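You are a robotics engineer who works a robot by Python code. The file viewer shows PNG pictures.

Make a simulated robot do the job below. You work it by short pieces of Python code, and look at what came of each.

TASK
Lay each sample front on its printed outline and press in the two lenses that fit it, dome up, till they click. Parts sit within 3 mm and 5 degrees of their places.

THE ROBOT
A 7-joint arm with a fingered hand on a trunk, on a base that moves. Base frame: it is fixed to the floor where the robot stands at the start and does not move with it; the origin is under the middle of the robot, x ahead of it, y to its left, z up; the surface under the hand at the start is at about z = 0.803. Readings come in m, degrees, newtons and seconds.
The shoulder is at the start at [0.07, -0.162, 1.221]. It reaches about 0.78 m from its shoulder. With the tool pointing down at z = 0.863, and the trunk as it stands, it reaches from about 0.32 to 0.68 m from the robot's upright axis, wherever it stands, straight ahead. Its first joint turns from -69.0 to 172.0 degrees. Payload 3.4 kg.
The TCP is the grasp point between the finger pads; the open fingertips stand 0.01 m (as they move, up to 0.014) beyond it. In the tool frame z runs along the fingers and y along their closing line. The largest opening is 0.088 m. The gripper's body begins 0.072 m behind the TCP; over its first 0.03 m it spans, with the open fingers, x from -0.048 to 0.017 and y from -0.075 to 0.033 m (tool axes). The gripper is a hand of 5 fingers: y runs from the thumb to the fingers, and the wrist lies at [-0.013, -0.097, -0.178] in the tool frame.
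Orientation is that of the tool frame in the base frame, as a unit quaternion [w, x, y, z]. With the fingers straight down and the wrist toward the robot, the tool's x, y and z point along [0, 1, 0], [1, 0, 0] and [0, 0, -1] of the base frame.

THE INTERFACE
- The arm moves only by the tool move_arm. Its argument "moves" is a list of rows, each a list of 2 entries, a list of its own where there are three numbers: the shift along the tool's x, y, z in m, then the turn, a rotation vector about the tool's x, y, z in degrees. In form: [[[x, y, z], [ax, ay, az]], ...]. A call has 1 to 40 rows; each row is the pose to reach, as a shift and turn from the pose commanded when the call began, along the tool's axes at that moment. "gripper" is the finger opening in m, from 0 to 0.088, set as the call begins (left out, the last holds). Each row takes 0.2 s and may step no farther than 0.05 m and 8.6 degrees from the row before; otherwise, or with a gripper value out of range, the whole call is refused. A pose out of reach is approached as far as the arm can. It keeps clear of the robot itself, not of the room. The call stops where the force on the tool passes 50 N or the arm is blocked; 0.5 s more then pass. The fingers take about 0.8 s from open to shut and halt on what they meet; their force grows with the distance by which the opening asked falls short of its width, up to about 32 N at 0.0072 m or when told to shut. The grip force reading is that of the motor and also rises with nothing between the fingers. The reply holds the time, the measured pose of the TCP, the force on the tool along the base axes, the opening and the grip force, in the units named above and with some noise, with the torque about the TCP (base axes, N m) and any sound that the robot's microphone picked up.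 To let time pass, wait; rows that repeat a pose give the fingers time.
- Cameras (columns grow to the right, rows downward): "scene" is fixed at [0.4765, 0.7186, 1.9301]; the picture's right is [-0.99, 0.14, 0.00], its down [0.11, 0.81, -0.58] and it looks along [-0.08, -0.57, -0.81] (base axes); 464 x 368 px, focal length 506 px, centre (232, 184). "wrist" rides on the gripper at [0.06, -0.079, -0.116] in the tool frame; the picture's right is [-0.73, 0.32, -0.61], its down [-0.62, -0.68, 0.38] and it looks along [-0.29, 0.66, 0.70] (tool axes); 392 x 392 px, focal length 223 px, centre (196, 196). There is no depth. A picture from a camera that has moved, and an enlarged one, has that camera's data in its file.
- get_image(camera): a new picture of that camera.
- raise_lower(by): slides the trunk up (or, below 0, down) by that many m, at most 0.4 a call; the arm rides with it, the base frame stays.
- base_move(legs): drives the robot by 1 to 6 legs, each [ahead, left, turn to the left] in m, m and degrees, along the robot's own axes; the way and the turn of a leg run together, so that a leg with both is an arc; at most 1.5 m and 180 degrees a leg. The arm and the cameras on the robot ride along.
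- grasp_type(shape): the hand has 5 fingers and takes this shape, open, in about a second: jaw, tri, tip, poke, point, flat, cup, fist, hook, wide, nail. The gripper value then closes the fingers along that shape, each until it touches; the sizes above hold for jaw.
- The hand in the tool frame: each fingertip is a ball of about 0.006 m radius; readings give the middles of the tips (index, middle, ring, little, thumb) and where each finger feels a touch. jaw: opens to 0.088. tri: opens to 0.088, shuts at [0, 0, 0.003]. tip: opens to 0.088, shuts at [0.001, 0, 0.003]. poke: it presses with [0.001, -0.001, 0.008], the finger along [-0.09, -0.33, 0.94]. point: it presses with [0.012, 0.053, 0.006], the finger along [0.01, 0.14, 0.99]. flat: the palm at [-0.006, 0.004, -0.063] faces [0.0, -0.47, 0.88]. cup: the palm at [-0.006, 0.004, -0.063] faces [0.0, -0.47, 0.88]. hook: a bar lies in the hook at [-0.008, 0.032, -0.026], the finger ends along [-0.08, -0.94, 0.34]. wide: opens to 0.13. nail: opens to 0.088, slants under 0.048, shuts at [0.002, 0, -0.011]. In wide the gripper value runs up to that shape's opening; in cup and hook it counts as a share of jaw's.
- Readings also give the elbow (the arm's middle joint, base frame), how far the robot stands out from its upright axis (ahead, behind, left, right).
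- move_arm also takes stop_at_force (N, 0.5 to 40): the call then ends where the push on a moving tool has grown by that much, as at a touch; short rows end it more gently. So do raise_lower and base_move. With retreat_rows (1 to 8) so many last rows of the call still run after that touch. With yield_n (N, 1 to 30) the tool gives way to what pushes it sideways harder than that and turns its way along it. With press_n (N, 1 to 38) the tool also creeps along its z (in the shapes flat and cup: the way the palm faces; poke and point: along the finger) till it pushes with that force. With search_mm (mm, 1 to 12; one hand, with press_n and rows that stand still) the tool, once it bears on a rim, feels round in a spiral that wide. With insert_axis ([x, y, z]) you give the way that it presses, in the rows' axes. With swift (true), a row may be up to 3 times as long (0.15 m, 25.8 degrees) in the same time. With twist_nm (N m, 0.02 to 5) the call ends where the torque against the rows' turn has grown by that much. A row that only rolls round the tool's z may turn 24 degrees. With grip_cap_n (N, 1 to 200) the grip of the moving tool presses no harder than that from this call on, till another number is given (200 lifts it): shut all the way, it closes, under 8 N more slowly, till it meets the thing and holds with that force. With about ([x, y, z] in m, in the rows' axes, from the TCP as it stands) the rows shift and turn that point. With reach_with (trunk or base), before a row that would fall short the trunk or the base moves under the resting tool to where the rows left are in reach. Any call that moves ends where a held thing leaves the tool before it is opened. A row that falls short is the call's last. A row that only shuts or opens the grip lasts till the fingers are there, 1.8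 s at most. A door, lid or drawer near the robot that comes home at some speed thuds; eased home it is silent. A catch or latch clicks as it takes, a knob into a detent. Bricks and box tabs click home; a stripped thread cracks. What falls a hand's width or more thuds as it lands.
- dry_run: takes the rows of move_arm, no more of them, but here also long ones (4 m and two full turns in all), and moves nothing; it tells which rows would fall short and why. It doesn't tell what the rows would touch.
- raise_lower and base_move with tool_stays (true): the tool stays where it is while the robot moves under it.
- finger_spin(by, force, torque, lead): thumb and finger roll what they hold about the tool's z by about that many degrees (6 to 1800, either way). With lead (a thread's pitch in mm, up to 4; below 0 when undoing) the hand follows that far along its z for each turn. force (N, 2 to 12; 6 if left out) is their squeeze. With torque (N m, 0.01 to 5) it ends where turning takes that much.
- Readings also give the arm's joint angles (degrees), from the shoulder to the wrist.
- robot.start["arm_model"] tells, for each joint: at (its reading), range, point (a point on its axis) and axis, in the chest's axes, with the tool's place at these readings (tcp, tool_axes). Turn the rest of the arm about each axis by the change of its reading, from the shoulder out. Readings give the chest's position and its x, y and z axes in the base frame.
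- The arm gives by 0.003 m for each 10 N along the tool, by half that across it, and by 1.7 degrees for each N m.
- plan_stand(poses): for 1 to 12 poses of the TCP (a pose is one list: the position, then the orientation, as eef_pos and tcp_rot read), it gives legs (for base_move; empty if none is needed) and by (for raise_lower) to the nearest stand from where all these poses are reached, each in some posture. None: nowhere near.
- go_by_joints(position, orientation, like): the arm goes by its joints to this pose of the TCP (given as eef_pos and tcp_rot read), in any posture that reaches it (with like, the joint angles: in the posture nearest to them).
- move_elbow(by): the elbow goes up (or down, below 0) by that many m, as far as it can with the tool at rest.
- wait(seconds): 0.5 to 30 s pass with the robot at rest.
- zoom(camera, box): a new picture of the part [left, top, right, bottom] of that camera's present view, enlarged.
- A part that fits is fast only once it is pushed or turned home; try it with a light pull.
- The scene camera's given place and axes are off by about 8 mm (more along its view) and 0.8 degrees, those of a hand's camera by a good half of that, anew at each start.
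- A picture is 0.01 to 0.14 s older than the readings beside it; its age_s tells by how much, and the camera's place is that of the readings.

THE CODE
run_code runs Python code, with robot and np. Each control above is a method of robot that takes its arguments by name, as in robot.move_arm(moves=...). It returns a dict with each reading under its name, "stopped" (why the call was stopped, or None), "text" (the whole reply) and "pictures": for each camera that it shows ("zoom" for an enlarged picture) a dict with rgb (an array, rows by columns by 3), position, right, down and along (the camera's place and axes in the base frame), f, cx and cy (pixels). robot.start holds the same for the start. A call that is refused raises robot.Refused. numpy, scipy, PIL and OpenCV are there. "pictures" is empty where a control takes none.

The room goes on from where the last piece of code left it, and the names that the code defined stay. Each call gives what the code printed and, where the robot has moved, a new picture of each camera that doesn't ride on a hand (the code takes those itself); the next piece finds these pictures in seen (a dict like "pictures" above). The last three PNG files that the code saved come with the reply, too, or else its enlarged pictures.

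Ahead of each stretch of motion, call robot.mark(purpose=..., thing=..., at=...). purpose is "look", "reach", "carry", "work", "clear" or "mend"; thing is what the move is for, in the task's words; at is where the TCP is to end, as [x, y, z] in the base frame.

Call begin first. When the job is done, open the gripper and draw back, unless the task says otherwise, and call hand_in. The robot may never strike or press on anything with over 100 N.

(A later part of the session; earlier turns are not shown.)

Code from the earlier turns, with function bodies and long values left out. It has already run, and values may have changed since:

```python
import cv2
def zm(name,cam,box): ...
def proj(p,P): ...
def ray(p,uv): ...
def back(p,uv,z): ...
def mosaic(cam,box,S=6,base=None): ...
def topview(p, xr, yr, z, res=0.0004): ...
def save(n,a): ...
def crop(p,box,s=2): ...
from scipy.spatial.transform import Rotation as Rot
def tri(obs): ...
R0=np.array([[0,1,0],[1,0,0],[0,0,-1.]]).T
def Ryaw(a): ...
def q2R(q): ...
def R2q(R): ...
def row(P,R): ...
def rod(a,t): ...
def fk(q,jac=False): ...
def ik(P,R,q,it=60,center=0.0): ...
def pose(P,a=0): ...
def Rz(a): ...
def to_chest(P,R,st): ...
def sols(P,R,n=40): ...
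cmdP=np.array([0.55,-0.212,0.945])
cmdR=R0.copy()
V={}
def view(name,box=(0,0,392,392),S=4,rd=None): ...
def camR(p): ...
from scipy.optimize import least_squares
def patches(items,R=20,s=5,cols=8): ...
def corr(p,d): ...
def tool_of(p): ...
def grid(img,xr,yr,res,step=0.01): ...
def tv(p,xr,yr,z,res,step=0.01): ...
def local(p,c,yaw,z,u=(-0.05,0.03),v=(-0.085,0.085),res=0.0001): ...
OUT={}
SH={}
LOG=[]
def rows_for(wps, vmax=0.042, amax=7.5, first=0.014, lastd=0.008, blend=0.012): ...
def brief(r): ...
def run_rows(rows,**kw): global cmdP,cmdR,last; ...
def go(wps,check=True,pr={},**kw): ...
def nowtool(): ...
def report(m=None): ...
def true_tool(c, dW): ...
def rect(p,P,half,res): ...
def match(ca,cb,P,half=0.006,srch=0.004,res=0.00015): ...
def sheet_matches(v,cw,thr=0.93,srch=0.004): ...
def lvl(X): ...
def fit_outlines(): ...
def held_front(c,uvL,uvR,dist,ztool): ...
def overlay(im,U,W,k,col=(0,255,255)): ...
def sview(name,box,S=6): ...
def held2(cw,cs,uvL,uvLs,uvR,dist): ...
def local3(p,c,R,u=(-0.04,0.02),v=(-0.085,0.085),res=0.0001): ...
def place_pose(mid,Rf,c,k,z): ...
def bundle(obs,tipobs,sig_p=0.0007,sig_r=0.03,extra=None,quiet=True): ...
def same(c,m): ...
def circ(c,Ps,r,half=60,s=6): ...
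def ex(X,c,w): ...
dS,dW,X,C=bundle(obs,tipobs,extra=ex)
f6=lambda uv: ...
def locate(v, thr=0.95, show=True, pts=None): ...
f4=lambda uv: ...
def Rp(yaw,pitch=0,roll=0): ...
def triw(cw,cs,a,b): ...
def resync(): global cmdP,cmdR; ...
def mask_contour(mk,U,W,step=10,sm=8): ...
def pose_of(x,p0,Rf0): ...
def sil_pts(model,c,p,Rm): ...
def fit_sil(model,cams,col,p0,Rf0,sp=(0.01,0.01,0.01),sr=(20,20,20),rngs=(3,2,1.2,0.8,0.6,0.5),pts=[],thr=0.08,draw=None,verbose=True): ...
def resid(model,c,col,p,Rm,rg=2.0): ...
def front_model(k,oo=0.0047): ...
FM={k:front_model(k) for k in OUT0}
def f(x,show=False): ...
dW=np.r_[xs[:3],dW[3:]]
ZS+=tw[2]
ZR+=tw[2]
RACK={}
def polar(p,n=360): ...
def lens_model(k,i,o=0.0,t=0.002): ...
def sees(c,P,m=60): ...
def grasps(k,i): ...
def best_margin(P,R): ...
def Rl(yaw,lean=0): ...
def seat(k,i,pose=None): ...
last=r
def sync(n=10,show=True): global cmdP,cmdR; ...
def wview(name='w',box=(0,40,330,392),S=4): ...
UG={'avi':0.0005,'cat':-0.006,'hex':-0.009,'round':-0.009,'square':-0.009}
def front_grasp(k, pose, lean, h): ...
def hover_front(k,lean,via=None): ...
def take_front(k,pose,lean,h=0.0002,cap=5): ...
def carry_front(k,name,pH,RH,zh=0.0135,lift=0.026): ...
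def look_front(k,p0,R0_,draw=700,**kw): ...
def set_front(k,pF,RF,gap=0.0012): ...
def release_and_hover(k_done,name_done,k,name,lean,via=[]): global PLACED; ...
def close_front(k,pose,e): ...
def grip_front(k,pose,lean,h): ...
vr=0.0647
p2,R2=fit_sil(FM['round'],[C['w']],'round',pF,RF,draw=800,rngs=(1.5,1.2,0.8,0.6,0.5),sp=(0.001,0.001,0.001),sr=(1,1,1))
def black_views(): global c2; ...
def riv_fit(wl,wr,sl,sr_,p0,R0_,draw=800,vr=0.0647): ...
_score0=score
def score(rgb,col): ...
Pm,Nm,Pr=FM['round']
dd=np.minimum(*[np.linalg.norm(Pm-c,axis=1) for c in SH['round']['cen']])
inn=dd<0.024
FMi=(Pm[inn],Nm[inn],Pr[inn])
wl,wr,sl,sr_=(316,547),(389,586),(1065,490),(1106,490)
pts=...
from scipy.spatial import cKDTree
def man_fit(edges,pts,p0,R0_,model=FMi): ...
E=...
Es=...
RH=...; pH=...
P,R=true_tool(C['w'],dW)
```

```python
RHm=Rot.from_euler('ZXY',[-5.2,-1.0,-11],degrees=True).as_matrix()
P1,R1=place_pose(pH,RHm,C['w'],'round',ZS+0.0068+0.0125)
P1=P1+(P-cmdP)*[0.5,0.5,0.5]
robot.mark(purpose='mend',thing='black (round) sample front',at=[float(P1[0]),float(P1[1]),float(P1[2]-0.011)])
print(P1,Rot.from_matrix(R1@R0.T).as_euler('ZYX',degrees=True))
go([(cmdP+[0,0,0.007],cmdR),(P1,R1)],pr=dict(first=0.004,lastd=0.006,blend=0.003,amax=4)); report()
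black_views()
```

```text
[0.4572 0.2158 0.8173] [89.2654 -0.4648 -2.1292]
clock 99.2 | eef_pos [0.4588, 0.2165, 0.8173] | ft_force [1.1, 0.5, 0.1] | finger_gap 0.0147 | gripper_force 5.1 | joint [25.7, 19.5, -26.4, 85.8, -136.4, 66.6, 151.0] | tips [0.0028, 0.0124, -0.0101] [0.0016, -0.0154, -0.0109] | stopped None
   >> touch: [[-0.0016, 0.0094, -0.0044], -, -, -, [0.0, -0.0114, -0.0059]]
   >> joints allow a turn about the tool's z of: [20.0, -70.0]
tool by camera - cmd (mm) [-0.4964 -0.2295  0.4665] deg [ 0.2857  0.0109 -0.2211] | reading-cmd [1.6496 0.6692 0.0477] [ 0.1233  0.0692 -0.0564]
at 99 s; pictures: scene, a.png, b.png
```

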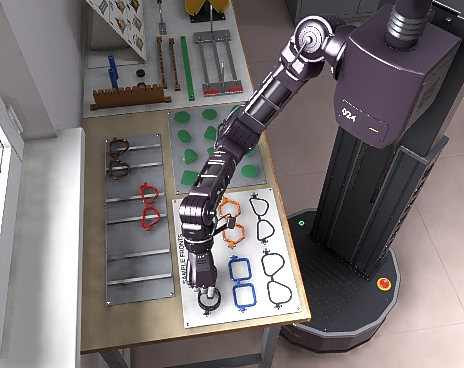

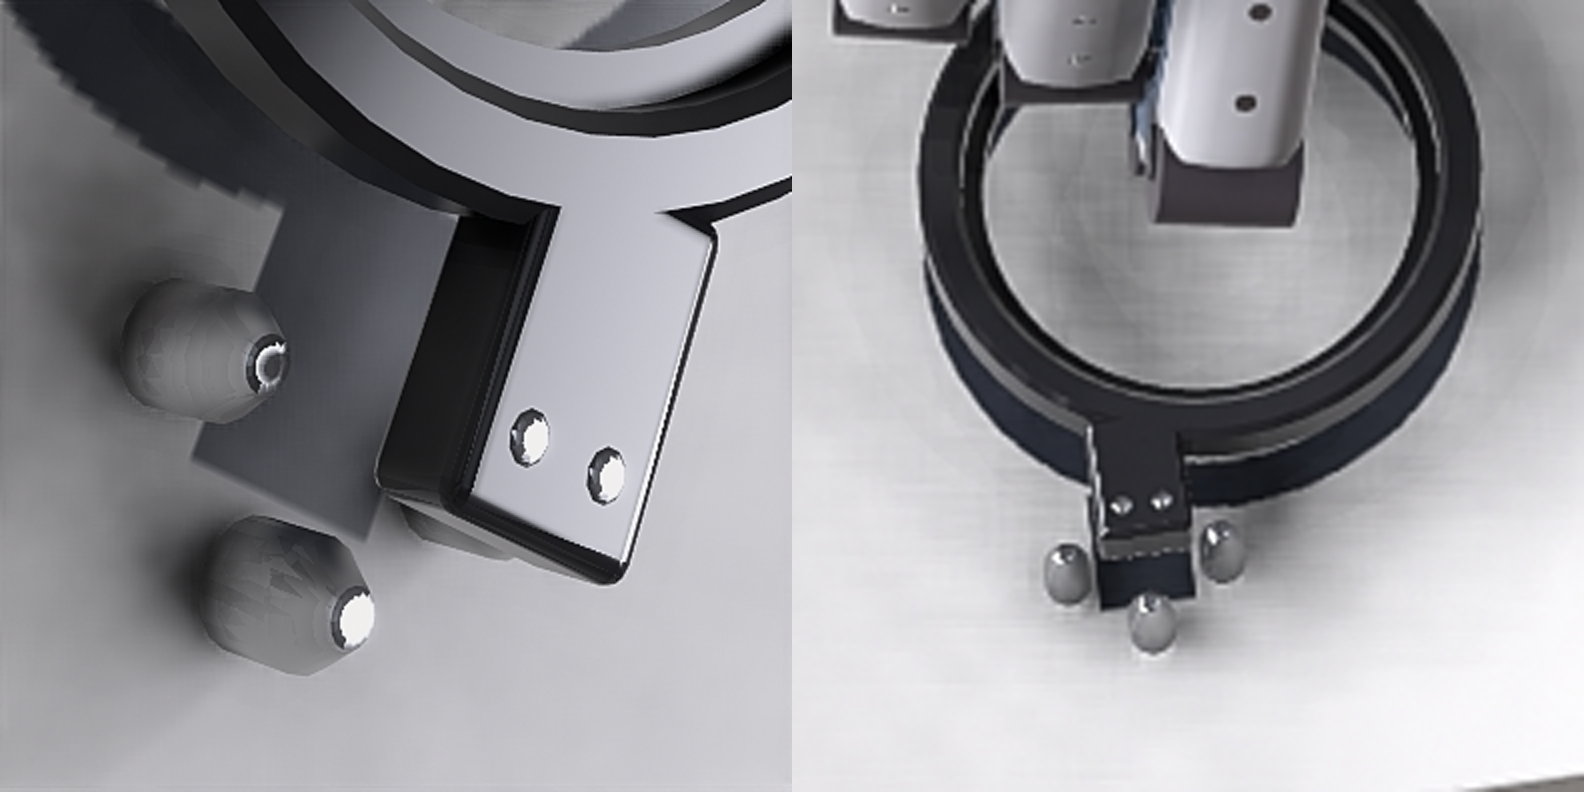

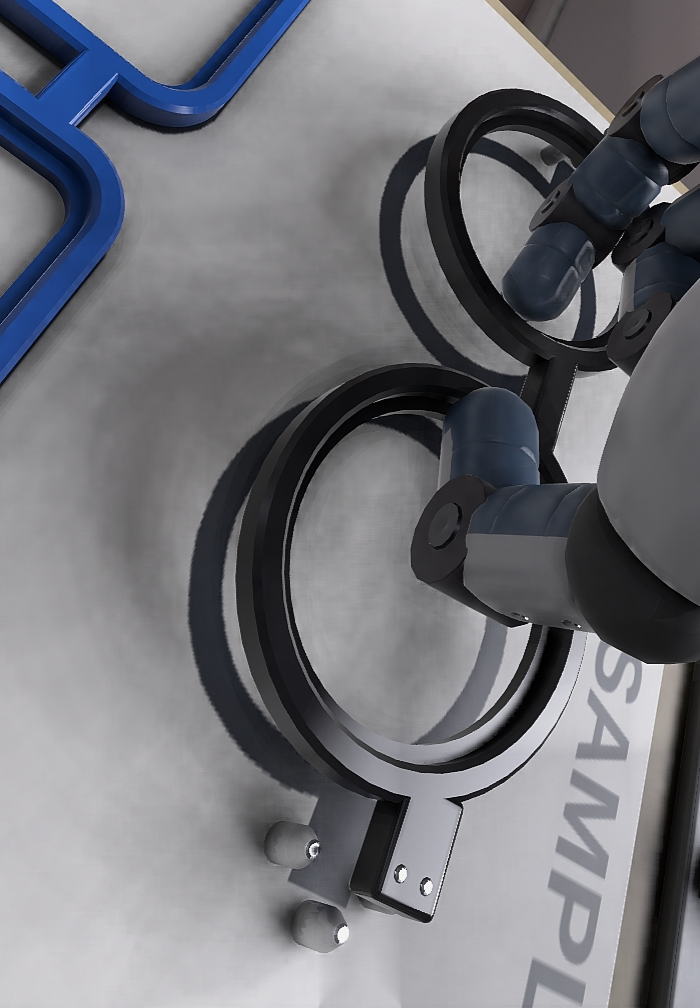

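```python
locate('w'); 
for k_ in ('position','right','down','along'): C['w2'][k_]=C['w'][k_]
FMi2=(FMi[0]-FMi[1]*0.0005,FMi[1],FMi[2])
wl,wr,sl,sr_=(529,437),(605,476),(1120,504),(1162,500); vr=0.065
pts=[(C['w2'],[-0.0021,-vr,0],np.array(wl)/2),(C['w2'],[0.0021,-vr,0],np.array(wr)/2),(C['s1'],[0.0021,vr,0],(np.array(sl)-[792,0])/4+[170,258]),(C['s1'],[-0.0021,vr,0],(np.array(sr_)-[792,0])/4+[170,258])]
E=np.array([(380,417),(330,447),(302,500),(290,560),(295,620),(315,680),(350,722),(410,745),(450,738),(490,712),(520,670),(531,630),(505,129),(478,140),(462,180),(467,225),(487,270),(585,340),(610,325),(545,138)],float)+[300,400]
Es=(np.array([(1200,387),(1100,362),(1020,300),(985,200),(1290,368),(1370,310),(1413,220)],float)-[792,0])/4+[170,258]
pF,RF=man_fit([(C['w'],E,2),(C['s1'],Es,0.7)],pts,np.array([0.4647,0.2129,0.828]),np.eye(3),model=FMi2)
pF2,RF2=fit_sil(FMi2,[C['w'],C['s1']],'lum',pF,RF,draw=800,rngs=(1.0,0.7,0.5),thr=0.12,pts=pts)
print(OUT['round'])
```

```text
locate w 4 pts [ 0.1435 -0.1207  0.731 ] [ 0.0029 -0.0008  0.0003] sd [0.1197 0.3593 0.5359] rms 0.8017779093401712
[0.4642 0.2132 0.8284] [-0.1255  0.0545  0.2675] dv -0.0004588389386051342 res [ 1.9 -0.1  0.7 -0.1  0.  -0.5 -0.3  1.3  1.3  0.2 -0.7  0.3  0.   0.  -1.5 -1.3 -0.3  2.2  0.2 -0.5  1.6  3.   1.4  1.   1.2  0.8  1.3 -1.7 -0.2  0.3  0.9
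  1.3 -1.2  2.2 -2.  -0.2]
fit [0.4642 0.2136 0.8282] yaw,roll,pitch [-0.35 -0.55  0.48] n [181, 111] in 105 med 0.32 sd [0.07 0.05 0.11 0.12 0.27 0.1 ]
(array([0.4646, 0.2129]), np.float64(0.1747863702386483))
at 99 s; pictures: fit.png
```

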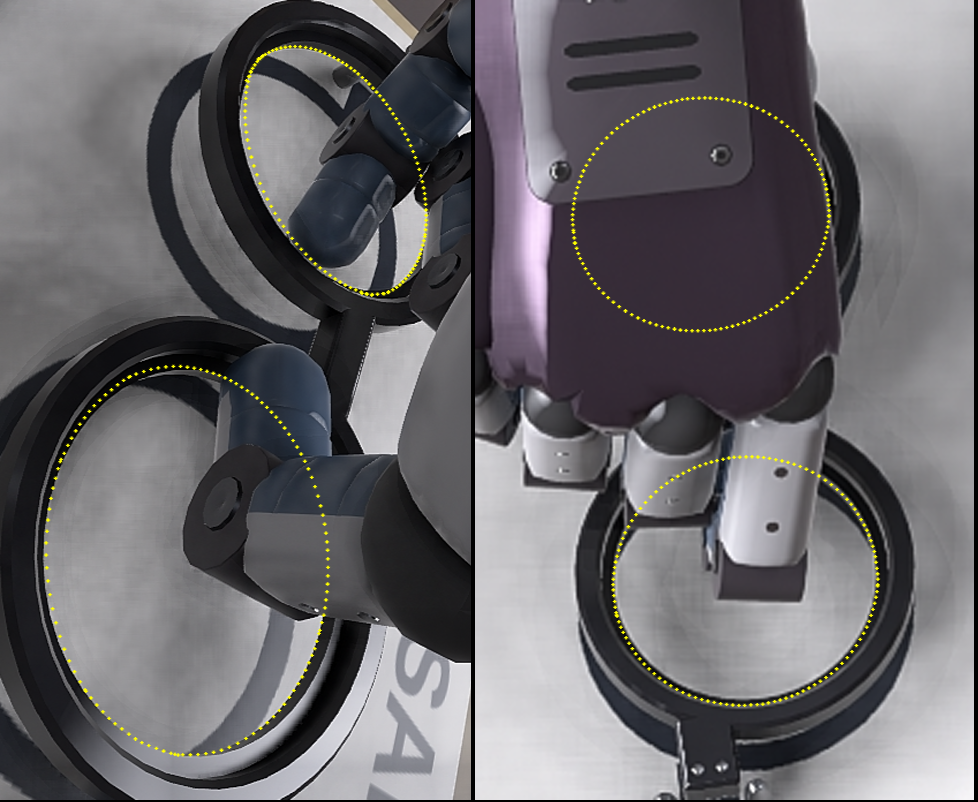

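```python
P1,R1=place_pose(pF,RF,C['w'],'round',ZS+0.0068+0.0105); P2,R2=place_pose(pF,RF,C['w'],'round',ZS+0.0068+0.001)
run_rows([row(P1,R1),row(P1*0.6+P2*0.4,R1),row(P1*0.2+P2*0.8,R1),row(P2,R1)]); report()
black_views()
```

```text
clock 100.4 | eef_pos [0.4581, 0.2157, 0.8062] | ft_force [-0.5, 0.0, 0.6] | finger_gap 0.0146 | gripper_force 5.3 | joint [25.1, 19.2, -26.7, 84.1, -136.5, 64.7, 149.3] | tips [0.0028, 0.0124, -0.0101] [0.0016, -0.0154, -0.0109] | stopped None
   >> touch: [[-0.0007, 0.0092, -0.005], -, -, -, [0.0003, -0.0124, -0.0066]]
   >> joints allow a turn about the tool's z of: [20.0, -70.0]
tool by camera - cmd (mm) [ 0.2374 -0.2675 -0.1027] deg [ 0.2329 -0.1713 -0.0122] | reading-cmd [0.5029 0.1657 0.8147] [ 0.2808 -0.1232  0.1026]
at 100 s; pictures: scene, a.png, b.png
```

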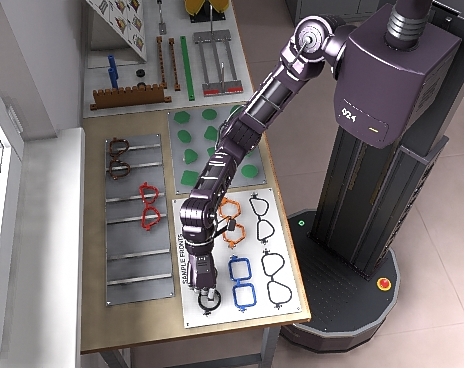

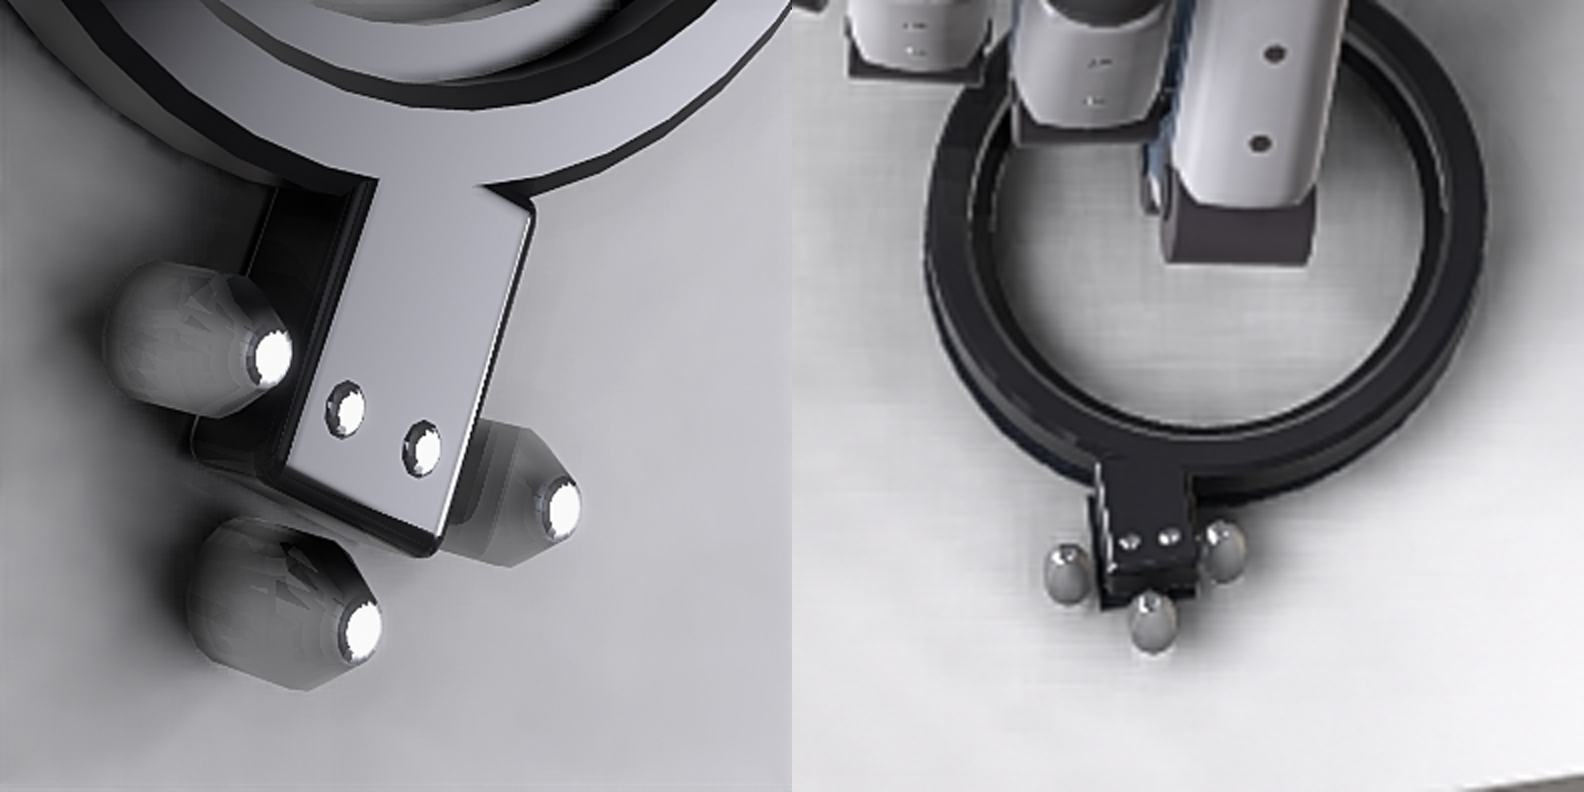

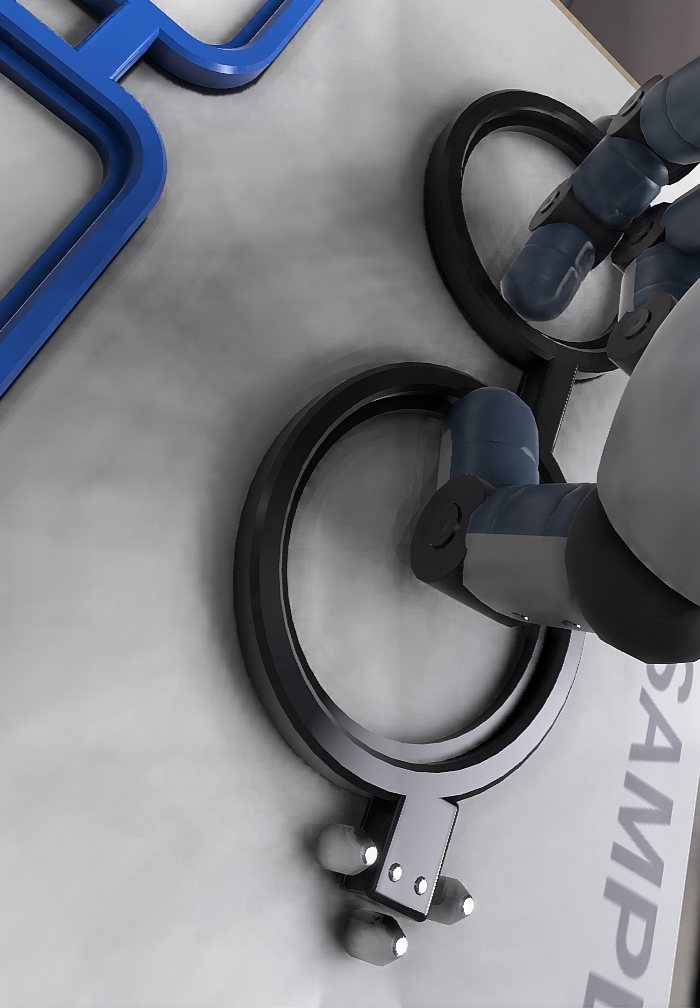

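```python
for k in ('cat','avi'):
  for lean in (0,6,12):
    for pose in (RACK[k],(np.r_[OUT[k][0],ZR],Rz(OUT[k][1]))):
        P,R=front_grasp(k,pose,lean,0.0); print(k,lean,np.round(P,3),robot.dry_run(moves=[row(P+[0,0,0.02],R),row(P-[0,0,0.004],R)])['text'].split('\n')[0][:150])
```

```text
cat 0 [ 0.581 -0.032  0.809] every row is in reach
cat 0 [0.297 0.043 0.809] every row is in reach
cat 6 [ 0.582 -0.032  0.809] every row is in reach
cat 6 [0.297 0.043 0.809] every row is in reach
cat 12 [ 0.582 -0.032  0.809] every row is in reach
cat 12 [0.298 0.043 0.809] every row is in reach
avi 0 [ 0.666 -0.202  0.809] would fall short: row 1, 2 (row 1: joint 6 at its end (1 is at the shoulder); short by 0.03 m and 0.0 degrees; the last pose is in reach with the trun
avi 0 [0.303 0.213 0.809] every row is in reach
avi 6 [ 0.667 -0.202  0.809] would fall short: row 1, 2 (row 1: the arm is stretched; short by 0.005 m and 0.0 degrees; the last pose is in reach with the trunk moved by -0.05 m; 
avi 6 [0.303 0.213 0.809] every row is in reach
avi 12 [ 0.667 -0.202  0.809] every row is in reach
avi 12 [0.304 0.213 0.809] would fall short: row 1, 2 (row 1: joint 5, 7 at its end (1 is at the shoulder); short by 0.011 m and 1.0 degrees; another posture of the arm reaches
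at 100 s; pictures: scene
```

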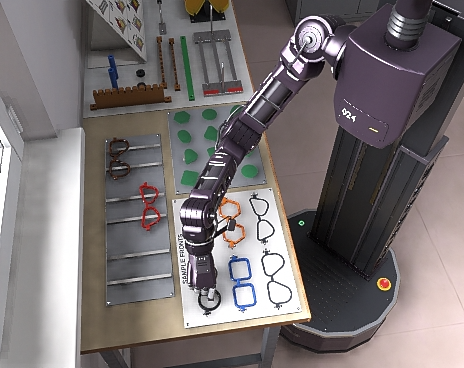

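```python
pF,RF=release_and_hover('round','black (round) sample front','cat','red (cat-eye) sample front',0)
```

```text
clock 101.8 | eef_pos [0.4581, 0.2156, 0.8062] | ft_force [0.0, 0.3, 0.1] | finger_gap 0.0327 | gripper_force 0.0 | joint [25.1, 19.2, -26.7, 84.1, -136.5, 64.7, 149.3] | tips [0.0015, 0.023, -0.0102] [0.001, -0.0244, -0.0109] | stopped None
   >> mean force: [0.19, -0.29, 0.05]
   >> joints allow a turn about the tool's z of: [20.0, -70.0]
clock 104.3 | eef_pos [0.581, -0.0311, 0.8241] | ft_force [0.0, 0.3, -0.3] | finger_gap 0.0328 | gripper_force 0.0 | joint [16.1, 48.3, -10.6, 73.9, -97.9, 68.2, 116.4] | tips [0.0015, 0.023, -0.0102] [0.001, -0.0244, -0.0109] | stopped None
   >> joints allow a turn about the tool's z of: [60.0, -30.0]
tool by camera - cmd (mm) [-0.3   -0.256 -1.728] deg [ 0.5477 -0.0045 -0.2669] | reading-cmd [-0.2542  0.4992 -2.6929] [ 0.5733 -0.113  -0.3085]
fit [ 0.5858 -0.0322  0.8217] yaw,roll,pitch [ 0.05 -0.    0.01] n [403] in 320 med 0.09 sd [0.06 0.08 0.12 0.07 0.09 0.05]
seen - known [ 0.0458 -0.0907  0.7613]
elbow [0.3638, -0.2558, 1.0321]
fit [0.4646 0.2127 0.8156] yaw,roll,pitch [ 0.05 -0.07 -0.04] n [471] in 215 med 0.26 sd [0.04 0.06 0.1  0.08 0.1  0.07]
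placed off (mm) [-0.0222 -0.2455]
at 104 s; pictures: scene, fit.png, placed.png
```

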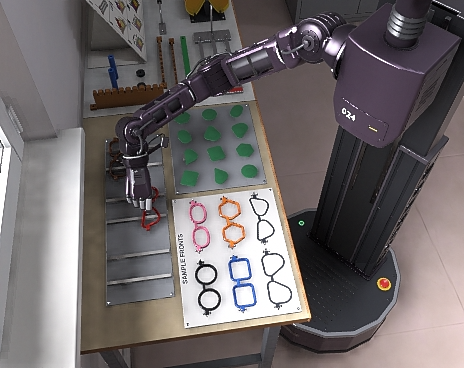

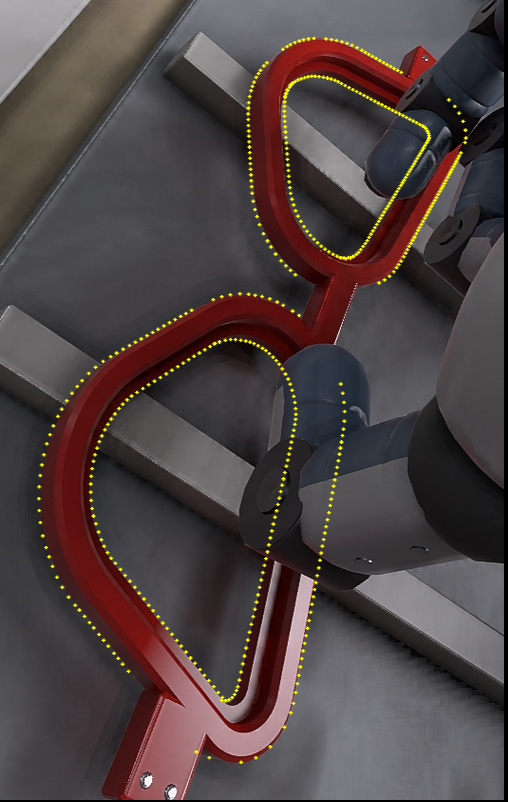

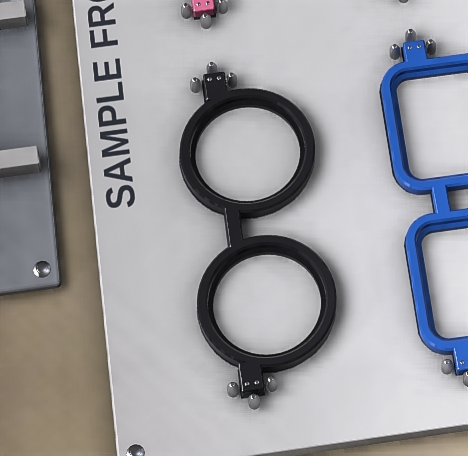

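```python
def close_front(k,pose,e):
    if e[2]>0.0009: run_rows([row(cmdP-[0,0,e[2]+0.0002],cmdR)]*2)
    run_rows([row(cmdP,cmdR)],gripper=0.0,grip_cap_n=5)
    wview(); pH,RH=fit_sil(FM[k],[C['w']],k,*pose,draw=700); P,R=true_tool(C['w'],dW); print('g in tool',R.T@(pH+RH@[UG[k],0,-0.0063]-P)); return pH,RH
H=grip_front('cat',(pF,RF),0,0.0003)
```

```text
clock 105.4 | eef_pos [0.5838, -0.0315, 0.8089] | ft_force [0.4, -0.5, 0.4] | finger_gap 0.0328 | gripper_force 0.1 | joint [17.2, 46.8, -11.8, 70.3, -98.5, 67.4, 114.1] | tips [0.0015, 0.023, -0.0102] [0.001, -0.0244, -0.0109] | stopped None
   >> joints allow a turn about the tool's z of: [60.0, -30.0]
fit [ 0.5851 -0.0334  0.8218] yaw,roll,pitch [0.31 0.   0.02] n [352] in 237 med 0.12 sd [0.06 0.08 0.12 0.07 0.09 0.07]
tool - wanted (mm) [ 1.3873 -0.0501  0.503 ]
clock 107.0 | eef_pos [0.5831, -0.0316, 0.8101] | ft_force [-0.4, -0.7, 2.3] | finger_gap 0.0171 | gripper_force 2.4 | joint [17.2, 46.9, -11.7, 70.4, -98.5, 67.4, 114.2] | tips [0.0017, 0.0131, -0.01] [0.0015, -0.0168, -0.0105] | stopped None
   >> mean force: [0.19, 0.09, 0.83]
   >> touch: [[0.001, 0.0089, -0.0056], -, -, -, [0.0015, -0.013, -0.0059]]
   >> joints allow a turn about the tool's z of: [60.0, -30.0]
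fit [ 0.5856 -0.0337  0.8209] yaw,roll,pitch [ 0.74 -0.14  0.51] n [361] in 261 med 0.10 sd [0.07 0.11 0.14 0.13 0.3  0.07]
g in tool [ 0.0028 -0.0019 -0.0051]
at 107 s; pictures: scene, fit.png
```

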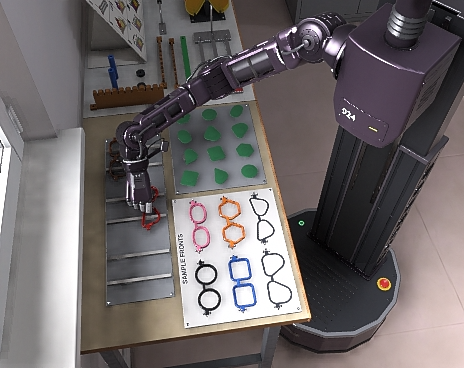

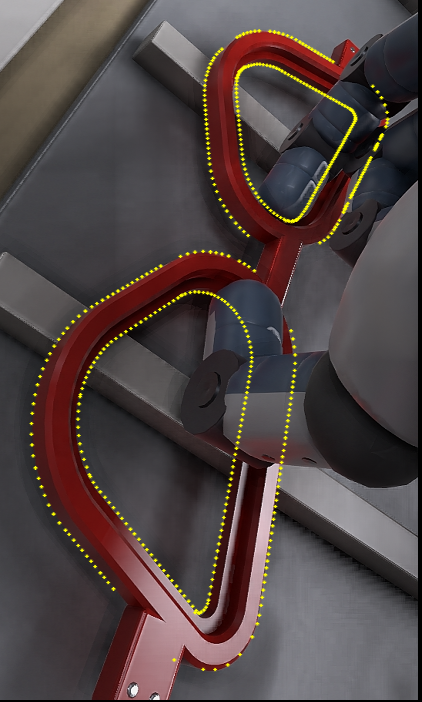

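```python
for r,_,cp,cr in LOG:
    if r.get('shape')=='nail' and 0.008<r['finger_gap']<0.02: print(r['clock'],r['eef_pos'],np.round(cp,4),r['ft_force'],r.get('mean force'),r['finger_gap'],r['gripper_force'],r.get('touch') and [r['touch'][0],r['touch'][-1]])
print(robot.get_image(camera='wrist')['text'])
```

```text
44.0 [0.4308, 0.0468, 0.8033] [0.4332 0.0472 0.8076] [-0.8, -0.6, 3.5] [0.6, 0.83, 3.23] 0.0187 4.9 [[0.0033, 0.0082, -0.0055], [0.0012, -0.0181, -0.0061]]
45.1 [0.4324, 0.0472, 0.8153] [0.4332 0.0472 0.8176] [-0.2, -0.6, 0.1] None 0.0168 3.2 [[-0.0005, 0.0068, -0.0052], [0.0029, -0.0158, -0.0055]]
46.9 [0.4582, 0.0489, 0.816] [0.4602 0.0492 0.8156] [0.2, 0.6, -0.1] None 0.0153 3.5 [[0.0015, 0.0066, -0.0043], [0.0031, -0.0153, -0.0049]]
48.6 [0.4585, 0.0468, 0.8066] [0.4603 0.0477 0.8057] [-0.1, 2.3, 0.0] None 0.0152 3.4 [[0.0007, 0.0067, -0.0046], [0.0019, -0.0152, -0.0057]]
62.6 [0.5789, 0.1361, 0.8094] [0.5796 0.1378 0.8101] [0.0, 0.1, 0.5] [-0.18, 0.08, 0.31] 0.0192 3.0 [[0.0011, 0.0124, -0.0047], [0.001, -0.0125, -0.0053]]
67.7 [0.3753, 0.0435, 0.8172] [0.3753 0.0429 0.8177] [-0.2, 0.4, -0.5] None 0.018 5.7 [[0.0015, 0.0127, -0.0047], [0.0017, -0.0132, -0.005]]
68.8 [0.3749, 0.043, 0.8041] [0.3751 0.0436 0.805 ] [1.7, 1.4, 0.7] None 0.0183 4.7 [[0.0019, 0.0123, -0.0049], [0.0018, -0.0132, -0.0057]]
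76.2 [0.6575, 0.139, 0.8109] [0.6565 0.1399 0.81  ] [0.1, 0.0, 2.2] [0.26, -0.13, 1.05] 0.0156 4.5 [[-0.0004, 0.0093, -0.0048], [-0.0007, -0.013, -0.0052]]
77.3 [0.6577, 0.1393, 0.8191] [0.6565 0.1399 0.819 ] [0.3, -0.3, 0.7] None 0.0152 5.0 [[-0.0009, 0.01, -0.0047], [-0.0017, -0.0133, -0.0041]]
80.8 [0.3777, 0.212, 0.8185] [0.3752 0.2139 0.8194] [0.1, -0.5, -0.3] None 0.0152 4.6 [[-0.0028, 0.009, -0.0055], [-0.0024, -0.013, -0.0052]]
82.0 [0.3752, 0.2151, 0.807] [0.3747 0.2155 0.8082] [-0.2, -1.7, 0.2] None 0.0152 5.2 [[-0.0019, 0.0099, -0.0051], [-0.0025, -0.0126, -0.0039]]
89.1 [0.658, -0.0328, 0.8119] [ 0.6583 -0.0312  0.8099] [0.2, 0.0, 1.8] [-0.22, 0.08, 1.05] 0.0154 2.7 [[0.0038, 0.0087, -0.0055], [0.0013, -0.0119, -0.0066]]
96.9 [0.4579, 0.2128, 0.8098] [0.4588 0.2116 0.809 ] [-0.3, -0.8, 1.5] [-0.23, -0.08, 0.16] 0.0153 4.6 [[-0.0016, 0.0085, -0.0053], [-0.0003, -0.0116, -0.0056]]
99.2 [0.4588, 0.2165, 0.8173] [0.4572 0.2158 0.8173] [1.1, 0.5, 0.1] None 0.0147 5.1 [[-0.0016, 0.0094, -0.0044], [0.0, -0.0114, -0.0059]]
100.4 [0.4581, 0.2157, 0.8062] [0.4576 0.2155 0.8054] [-0.5, 0.0, 0.6] None 0.0146 5.3 [[-0.0007, 0.0092, -0.005], [0.0003, -0.0124, -0.0066]]
107.0 [0.5831, -0.0316, 0.8101] [ 0.5816 -0.0314  0.8108] [-0.4, -0.7, 2.3] [0.19, 0.09, 0.83] 0.0171 2.4 [[0.001, 0.0089, -0.0056], [0.0015, -0.013, -0.0059]]
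taken
at 107 s; pictures: none, as the robot has not moved
```

```python
pF,RF=carry_front('cat','red (cat-eye) sample front',*H)
```

```text
clock 110.5 | eef_pos [0.2957, 0.0429, 0.8189] | ft_force [0.1, 0.0, -0.5] | finger_gap 0.0151 | gripper_force 3.1 | joint [-18.5, 34.0, -15.2, 132.4, -142.8, 66.4, 160.9] | tips [0.0027, 0.0127, -0.0083] [0.0015, -0.0168, -0.0105] | stopped None
   >> touch: [[0.0011, 0.0104, -0.0035], -, -, -, [0.0018, -0.0128, -0.0046]]
   >> joints allow a turn about the tool's z of: [20.0, -230.0]
tool by camera - cmd (mm) [-2.5895 -0.2407  0.6772] deg [0.3682 0.314  0.1572] | reading-cmd [-2.1685 -1.1746  1.0423] [0.4087 0.2691 0.3512]
locate w 6 pts [-0.2047  0.4671 -0.0241] [-0.0015 -0.0009 -0.0004] sd [0.2106 0.2646 0.7206] rms 0.21199098291408594
fit [0.298  0.0406 0.8301] yaw,roll,pitch [ 0.54 -2.   -0.85] n [338, 209] in 282 med 0.19 sd [0.05 0.05 0.09 0.11 0.24 0.07]
off outline (mm) [-3.0633 -1.5974] underside over sheet 14.5
at 111 s; pictures: scene, fit.png
```

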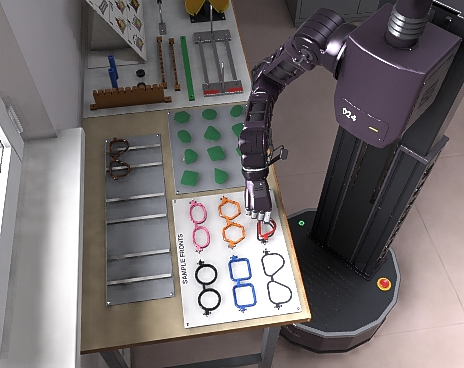

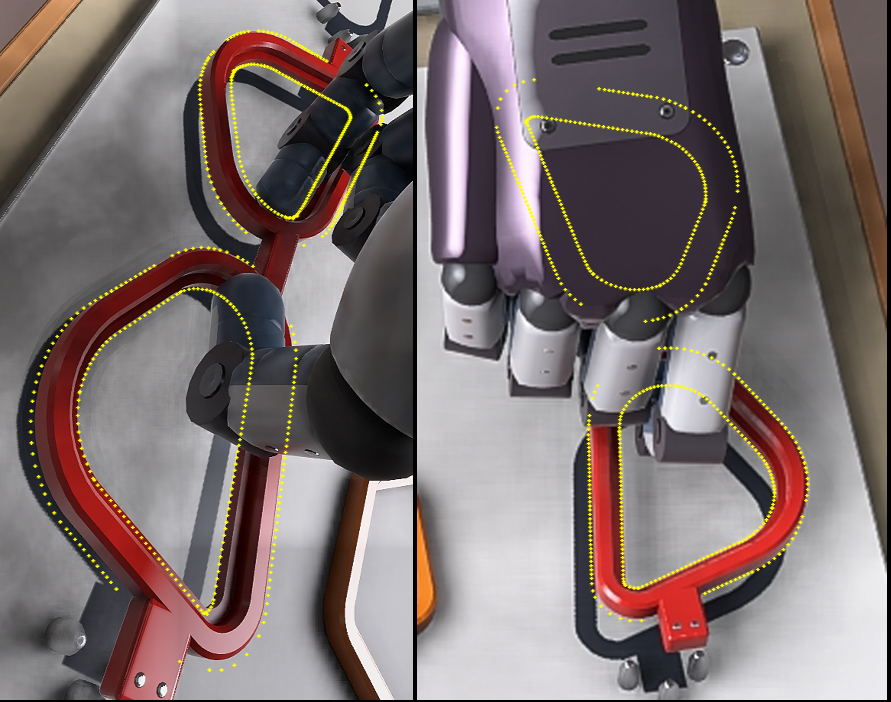

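```python
def trim_front(k,pF,RF,z=0.0102):
    P1,R1=place_pose(pF,RF,C['w'],k,ZS+0.0068+z); P,R=true_tool(C['w'],dW); P1=P1+(P-cmdP)*0.5
    run_rows([row(cmdP*0.4+P1*0.6,R1),row(P1,R1)]); report()
    return look_front(k,np.r_[OUT[k][0],ZS+0.0068+z],Rz(OUT[k][1]))
pF,RF=trim_front('cat',pF,RF)
```

```text
clock 111.4 | eef_pos [0.2999, 0.0449, 0.8132] | ft_force [-0.5, 0.2, -0.4] | finger_gap 0.0151 | gripper_force 2.9 | joint [-20.2, 31.4, -12.0, 130.8, -140.6, 64.7, 156.8] | tips [0.0027, 0.0127, -0.0083] [0.0015, -0.0168, -0.0105] | stopped None
   >> touch: [[0.0013, 0.0096, -0.0044], -, -, -, [0.0023, -0.0125, -0.0052]]
   >> joints allow a turn about the tool's z of: [20.0, -230.0]
tool by camera - cmd (mm) [-0.5831 -0.8697 -0.2233] deg [ 0.6238  0.0012 -0.2422] | reading-cmd [ 0.3503 -0.8744 -0.7389] [ 0.4824 -0.0219 -0.1918]
locate w 6 pts [-0.4805  0.0474 -0.0093] [ 0.0002 -0.0025 -0.0012] sd [0.2014 0.2624 0.712 ] rms 0.11984090782750394
fit [0.3015 0.0421 0.8243] yaw,roll,pitch [ 0.15  0.3  -0.19] n [361, 228] in 386 med 0.13 sd [0.05 0.05 0.08 0.1  0.24 0.06]
off outline (mm) [ 0.4354 -0.0952] underside over sheet 8.7
at 111 s; pictures: scene, fit.png
```

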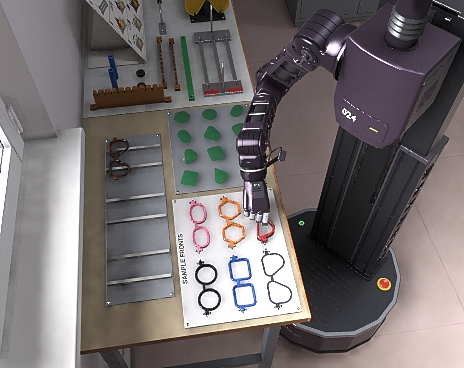

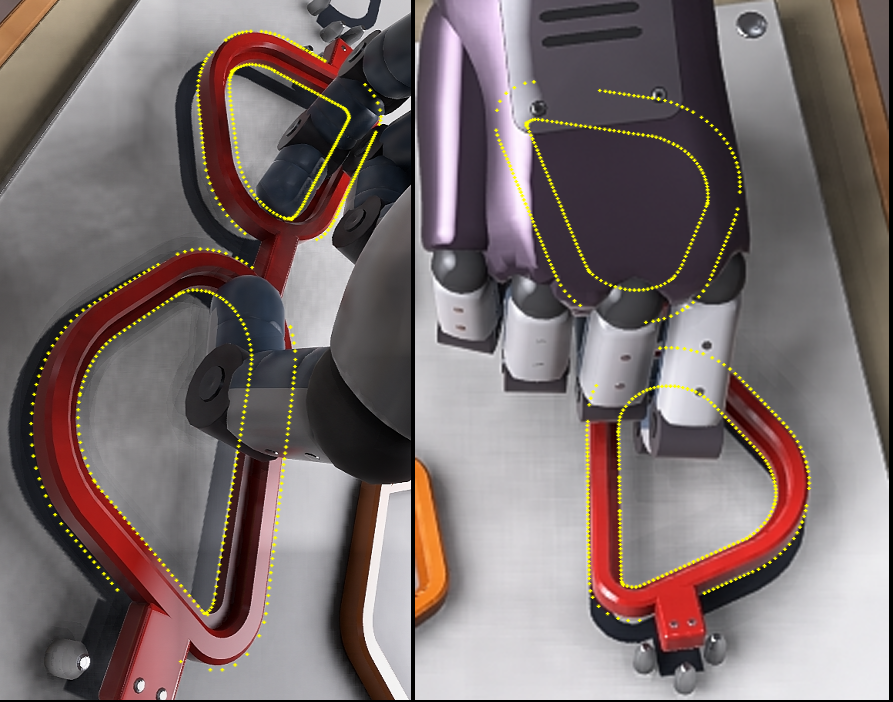

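```python
def lower_front(k,pF,RF,gap=0.0012):
    P2,R2=place_pose(pF,RF,C['w'],k,ZS+0.0068+gap); P1=np.r_[P2[:2],cmdP[2]]
    run_rows([row(P1*0.65+P2*0.35,R2),row(P1*0.25+P2*0.75,R2),row(P2,R2)])
    return look_front(k,np.r_[OUT[k][0],ZS+0.0068+gap],Rz(OUT[k][1]))
pF,RF=lower_front('cat',pF,RF)
```

```text
clock 112.3 | eef_pos [0.2996, 0.0457, 0.8073] | ft_force [-1.0, 0.1, 0.2] | finger_gap 0.0154 | gripper_force 3.0 | joint [-19.9, 30.9, -12.5, 129.3, -141.0, 64.2, 156.1] | tips [0.0027, 0.012, -0.0099] [0.0015, -0.0168, -0.0105] | stopped None
   >> touch: [[0.0006, 0.0106, -0.0046], -, -, -, [0.0024, -0.0122, -0.0047]]
   >> joints allow a turn about the tool's z of: [20.0, -230.0]
locate w 6 pts [ 0.1239 -1.1411 -0.2706] [ 0.0052  0.0016 -0.0003] sd [0.2163 0.2962 0.7707] rms 0.17103310383286194
fit [0.3016 0.0429 0.8175] yaw,roll,pitch [-0.02 -0.37 -1.65] n [377, 227] in 378 med 0.12 sd [0.04 0.04 0.07 0.09 0.2  0.06]
off outline (mm) [0.5729 0.764 ] underside over sheet 1.9
at 112 s; pictures: scene, fit.png
```

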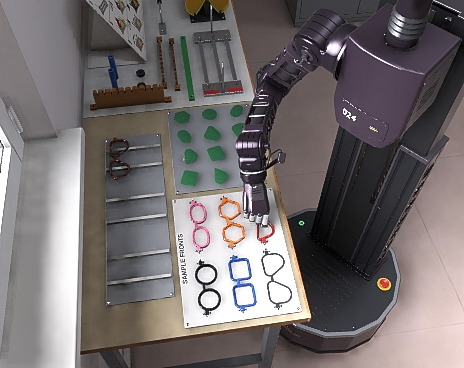

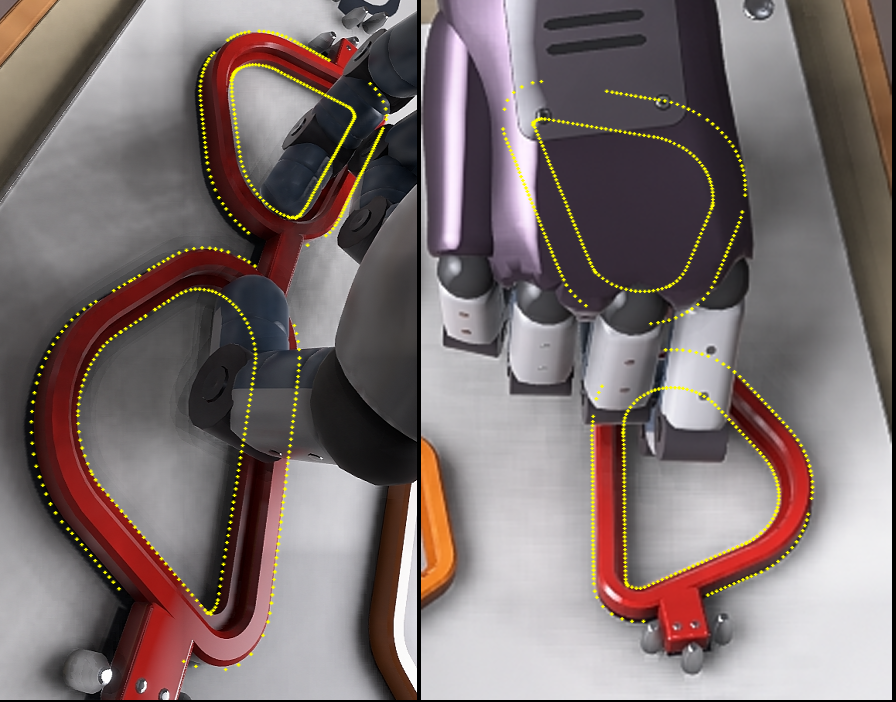

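```python
pF,RF=release_and_hover('cat','red (cat-eye) sample front','avi','brown (aviator) sample front',11)
```

```text
clock 113.5 | eef_pos [0.3007, 0.0463, 0.8067] | ft_force [0.2, -0.3, 0.0] | finger_gap 0.0343 | gripper_force 0.0 | joint [-19.8, 31.0, -12.5, 129.1, -140.9, 64.2, 156.1] | tips [0.0015, 0.023, -0.0096] [0.0007, -0.0229, -0.0125] | stopped None
   >> mean force: [-0.55, -0.12, 0.25]
   >> joints allow a turn about the tool's z of: [20.0, -230.0]
clock 117.5 | eef_pos [0.6675, -0.2028, 0.8243] | ft_force [0.7, -0.4, -0.5] | finger_gap 0.034 | gripper_force 0.0 | joint [27.9, 54.3, -3.7, 31.4, -90.2, 74.4, 71.2] | tips [0.0015, 0.023, -0.0096] [0.0007, -0.0229, -0.0125] | stopped None
   >> joints allow a turn about the tool's z of: [50.0, 0.0]
tool by camera - cmd (mm) [-0.2217 -1.2932 -3.2499] deg [0.4428 0.2717 0.11  ] | reading-cmd [ 0.1198 -1.1062 -2.8802] [0.434  0.1035 0.15  ]
fit [ 0.6633 -0.2021  0.821 ] yaw,roll,pitch [ 0.3   0.04 -0.03] n [465] in 250 med 0.17 sd [0.07 0.07 0.1  0.07 0.09 0.07]
seen - known [-1.024   0.0686  0.1228]
elbow [0.3983, -0.2584, 1.0772]
fit [0.3016 0.0427 0.8156] yaw,roll,pitch [ 0.2   0.06 -0.02] n [505] in 424 med 0.07 sd [0.03 0.07 0.1  0.06 0.09 0.03]
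placed off (mm) [0.5595 0.5461]
at 117 s; pictures: scene, fit.png, placed.png
```

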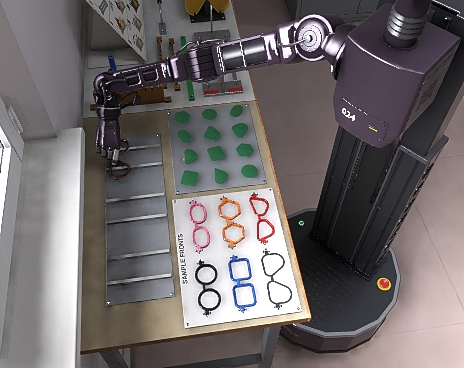

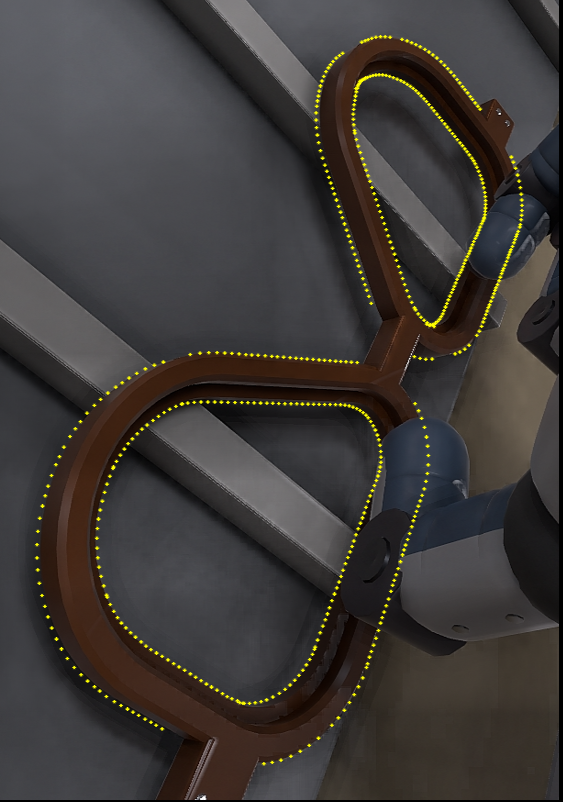

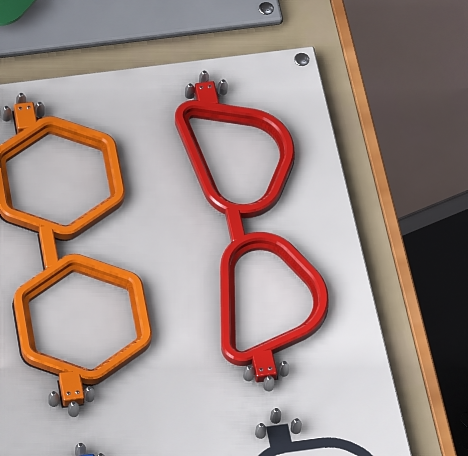

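```python
H=grip_front('avi',(pF,RF),11,-0.0008)
```

```text
clock 118.7 | eef_pos [0.6669, -0.1998, 0.8105] | ft_force [-0.1, -1.3, 0.4] | finger_gap 0.034 | gripper_force 0.1 | joint [29.4, 52.8, -4.6, 28.1, -90.9, 72.9, 68.7] | tips [0.0015, 0.023, -0.0096] [0.0007, -0.0229, -0.0125] | stopped None
   >> joints allow a turn about the tool's z of: [50.0, 0.0]
fit [ 0.6635 -0.2025  0.8223] yaw,roll,pitch [ 0.33  0.08 -0.04] n [421] in 212 med 0.19 sd [0.07 0.07 0.09 0.07 0.09 0.08]
tool - wanted (mm) [0.5196 1.929  1.9658]
clock 119.4 | eef_pos [0.6667, -0.2006, 0.8084] | ft_force [0.4, -0.7, -0.8] | finger_gap 0.0335 | gripper_force 0.2 | joint [30.5, 52.6, -4.9, 26.5, -91.1, 73.0, 67.7] | tips [0.0015, 0.023, -0.0096] [0.0007, -0.0229, -0.0125] | stopped None
   >> joints allow a turn about the tool's z of: [50.0, 0.0]
clock 121.0 | eef_pos [0.6665, -0.2005, 0.8089] | ft_force [0.3, -0.3, 1.3] | finger_gap 0.0175 | gripper_force 4.3 | joint [30.4, 52.6, -4.9, 26.6, -91.1, 73.0, 67.8] | tips [0.0014, 0.0137, -0.0105] [0.0021, -0.0167, -0.0109] | stopped None
   >> mean force: [0.06, -0.23, 0.81]
   >> touch: [[0.003, 0.0116, -0.0071], -, -, -, [0.0005, -0.0129, -0.0064]]
   >> joints allow a turn about the tool's z of: [50.0, 0.0]
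fit [ 0.6625 -0.2006  0.8203] yaw,roll,pitch [2.32 0.27 0.08] n [419] in 218 med 0.18 sd [0.08 0.08 0.1  0.09 0.19 0.09]
g in tool [ 0.0037 -0.0007 -0.0057]
at 121 s; pictures: scene, fit.png
```

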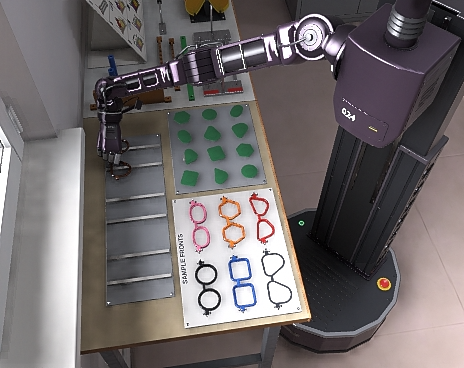

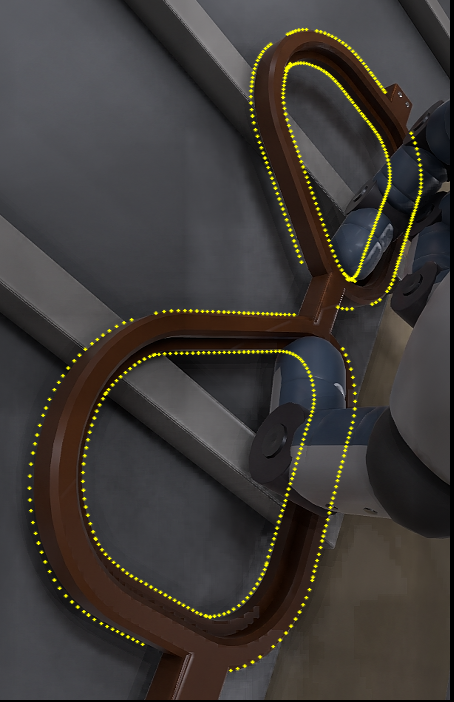

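```python
pH,RH=H
RHe=Rot.from_euler('ZXY',[2.3,0,-8],degrees=True).as_matrix()
pF,RF=carry_front('avi','brown (aviator) sample front',pH,RHe,zh=0.0145,lift=0.029); print(last['elbow'])
```

```text
clock 125.9 | eef_pos [0.3035, 0.2134, 0.8169] | ft_force [-0.6, -0.2, 0.2] | finger_gap 0.0163 | gripper_force 3.3 | joint [10.2, 15.0, -36.5, 112.0, -159.0, 73.5, 171.8] | tips [0.0014, 0.0137, -0.0105] [0.0021, -0.0167, -0.0109] | stopped None
   >> touch: [[0.0025, 0.0109, -0.005], -, -, -, [0.0034, -0.0131, -0.0064]]
   >> joints allow a turn about the tool's z of: [0.0, -330.0]
tool by camera - cmd (mm) [-1.643  -2.0546 -1.6967] deg [0.5169 0.076  0.0752] | reading-cmd [-0.6568  0.5421 -1.0868] [0.435 0.051 0.23 ]
locate w 1 pts [ 0.5815 -0.5879  0.0867] [ 0.0018  0.0018 -0.0001] sd [0.1132 0.1516 0.8027] rms 0.05112839958316917
fit [0.2975 0.2106 0.8277] yaw,roll,pitch [ 3.24 -3.88  4.33] n [320, 265] in 300 med 0.18 sd [0.03 0.04 0.07 0.07 0.15 0.05]
off outline (mm) [-3.007  -1.7452] underside over sheet 12.1
[0.2533, -0.1322, 0.9294]
at 126 s; pictures: scene, fit.png
```

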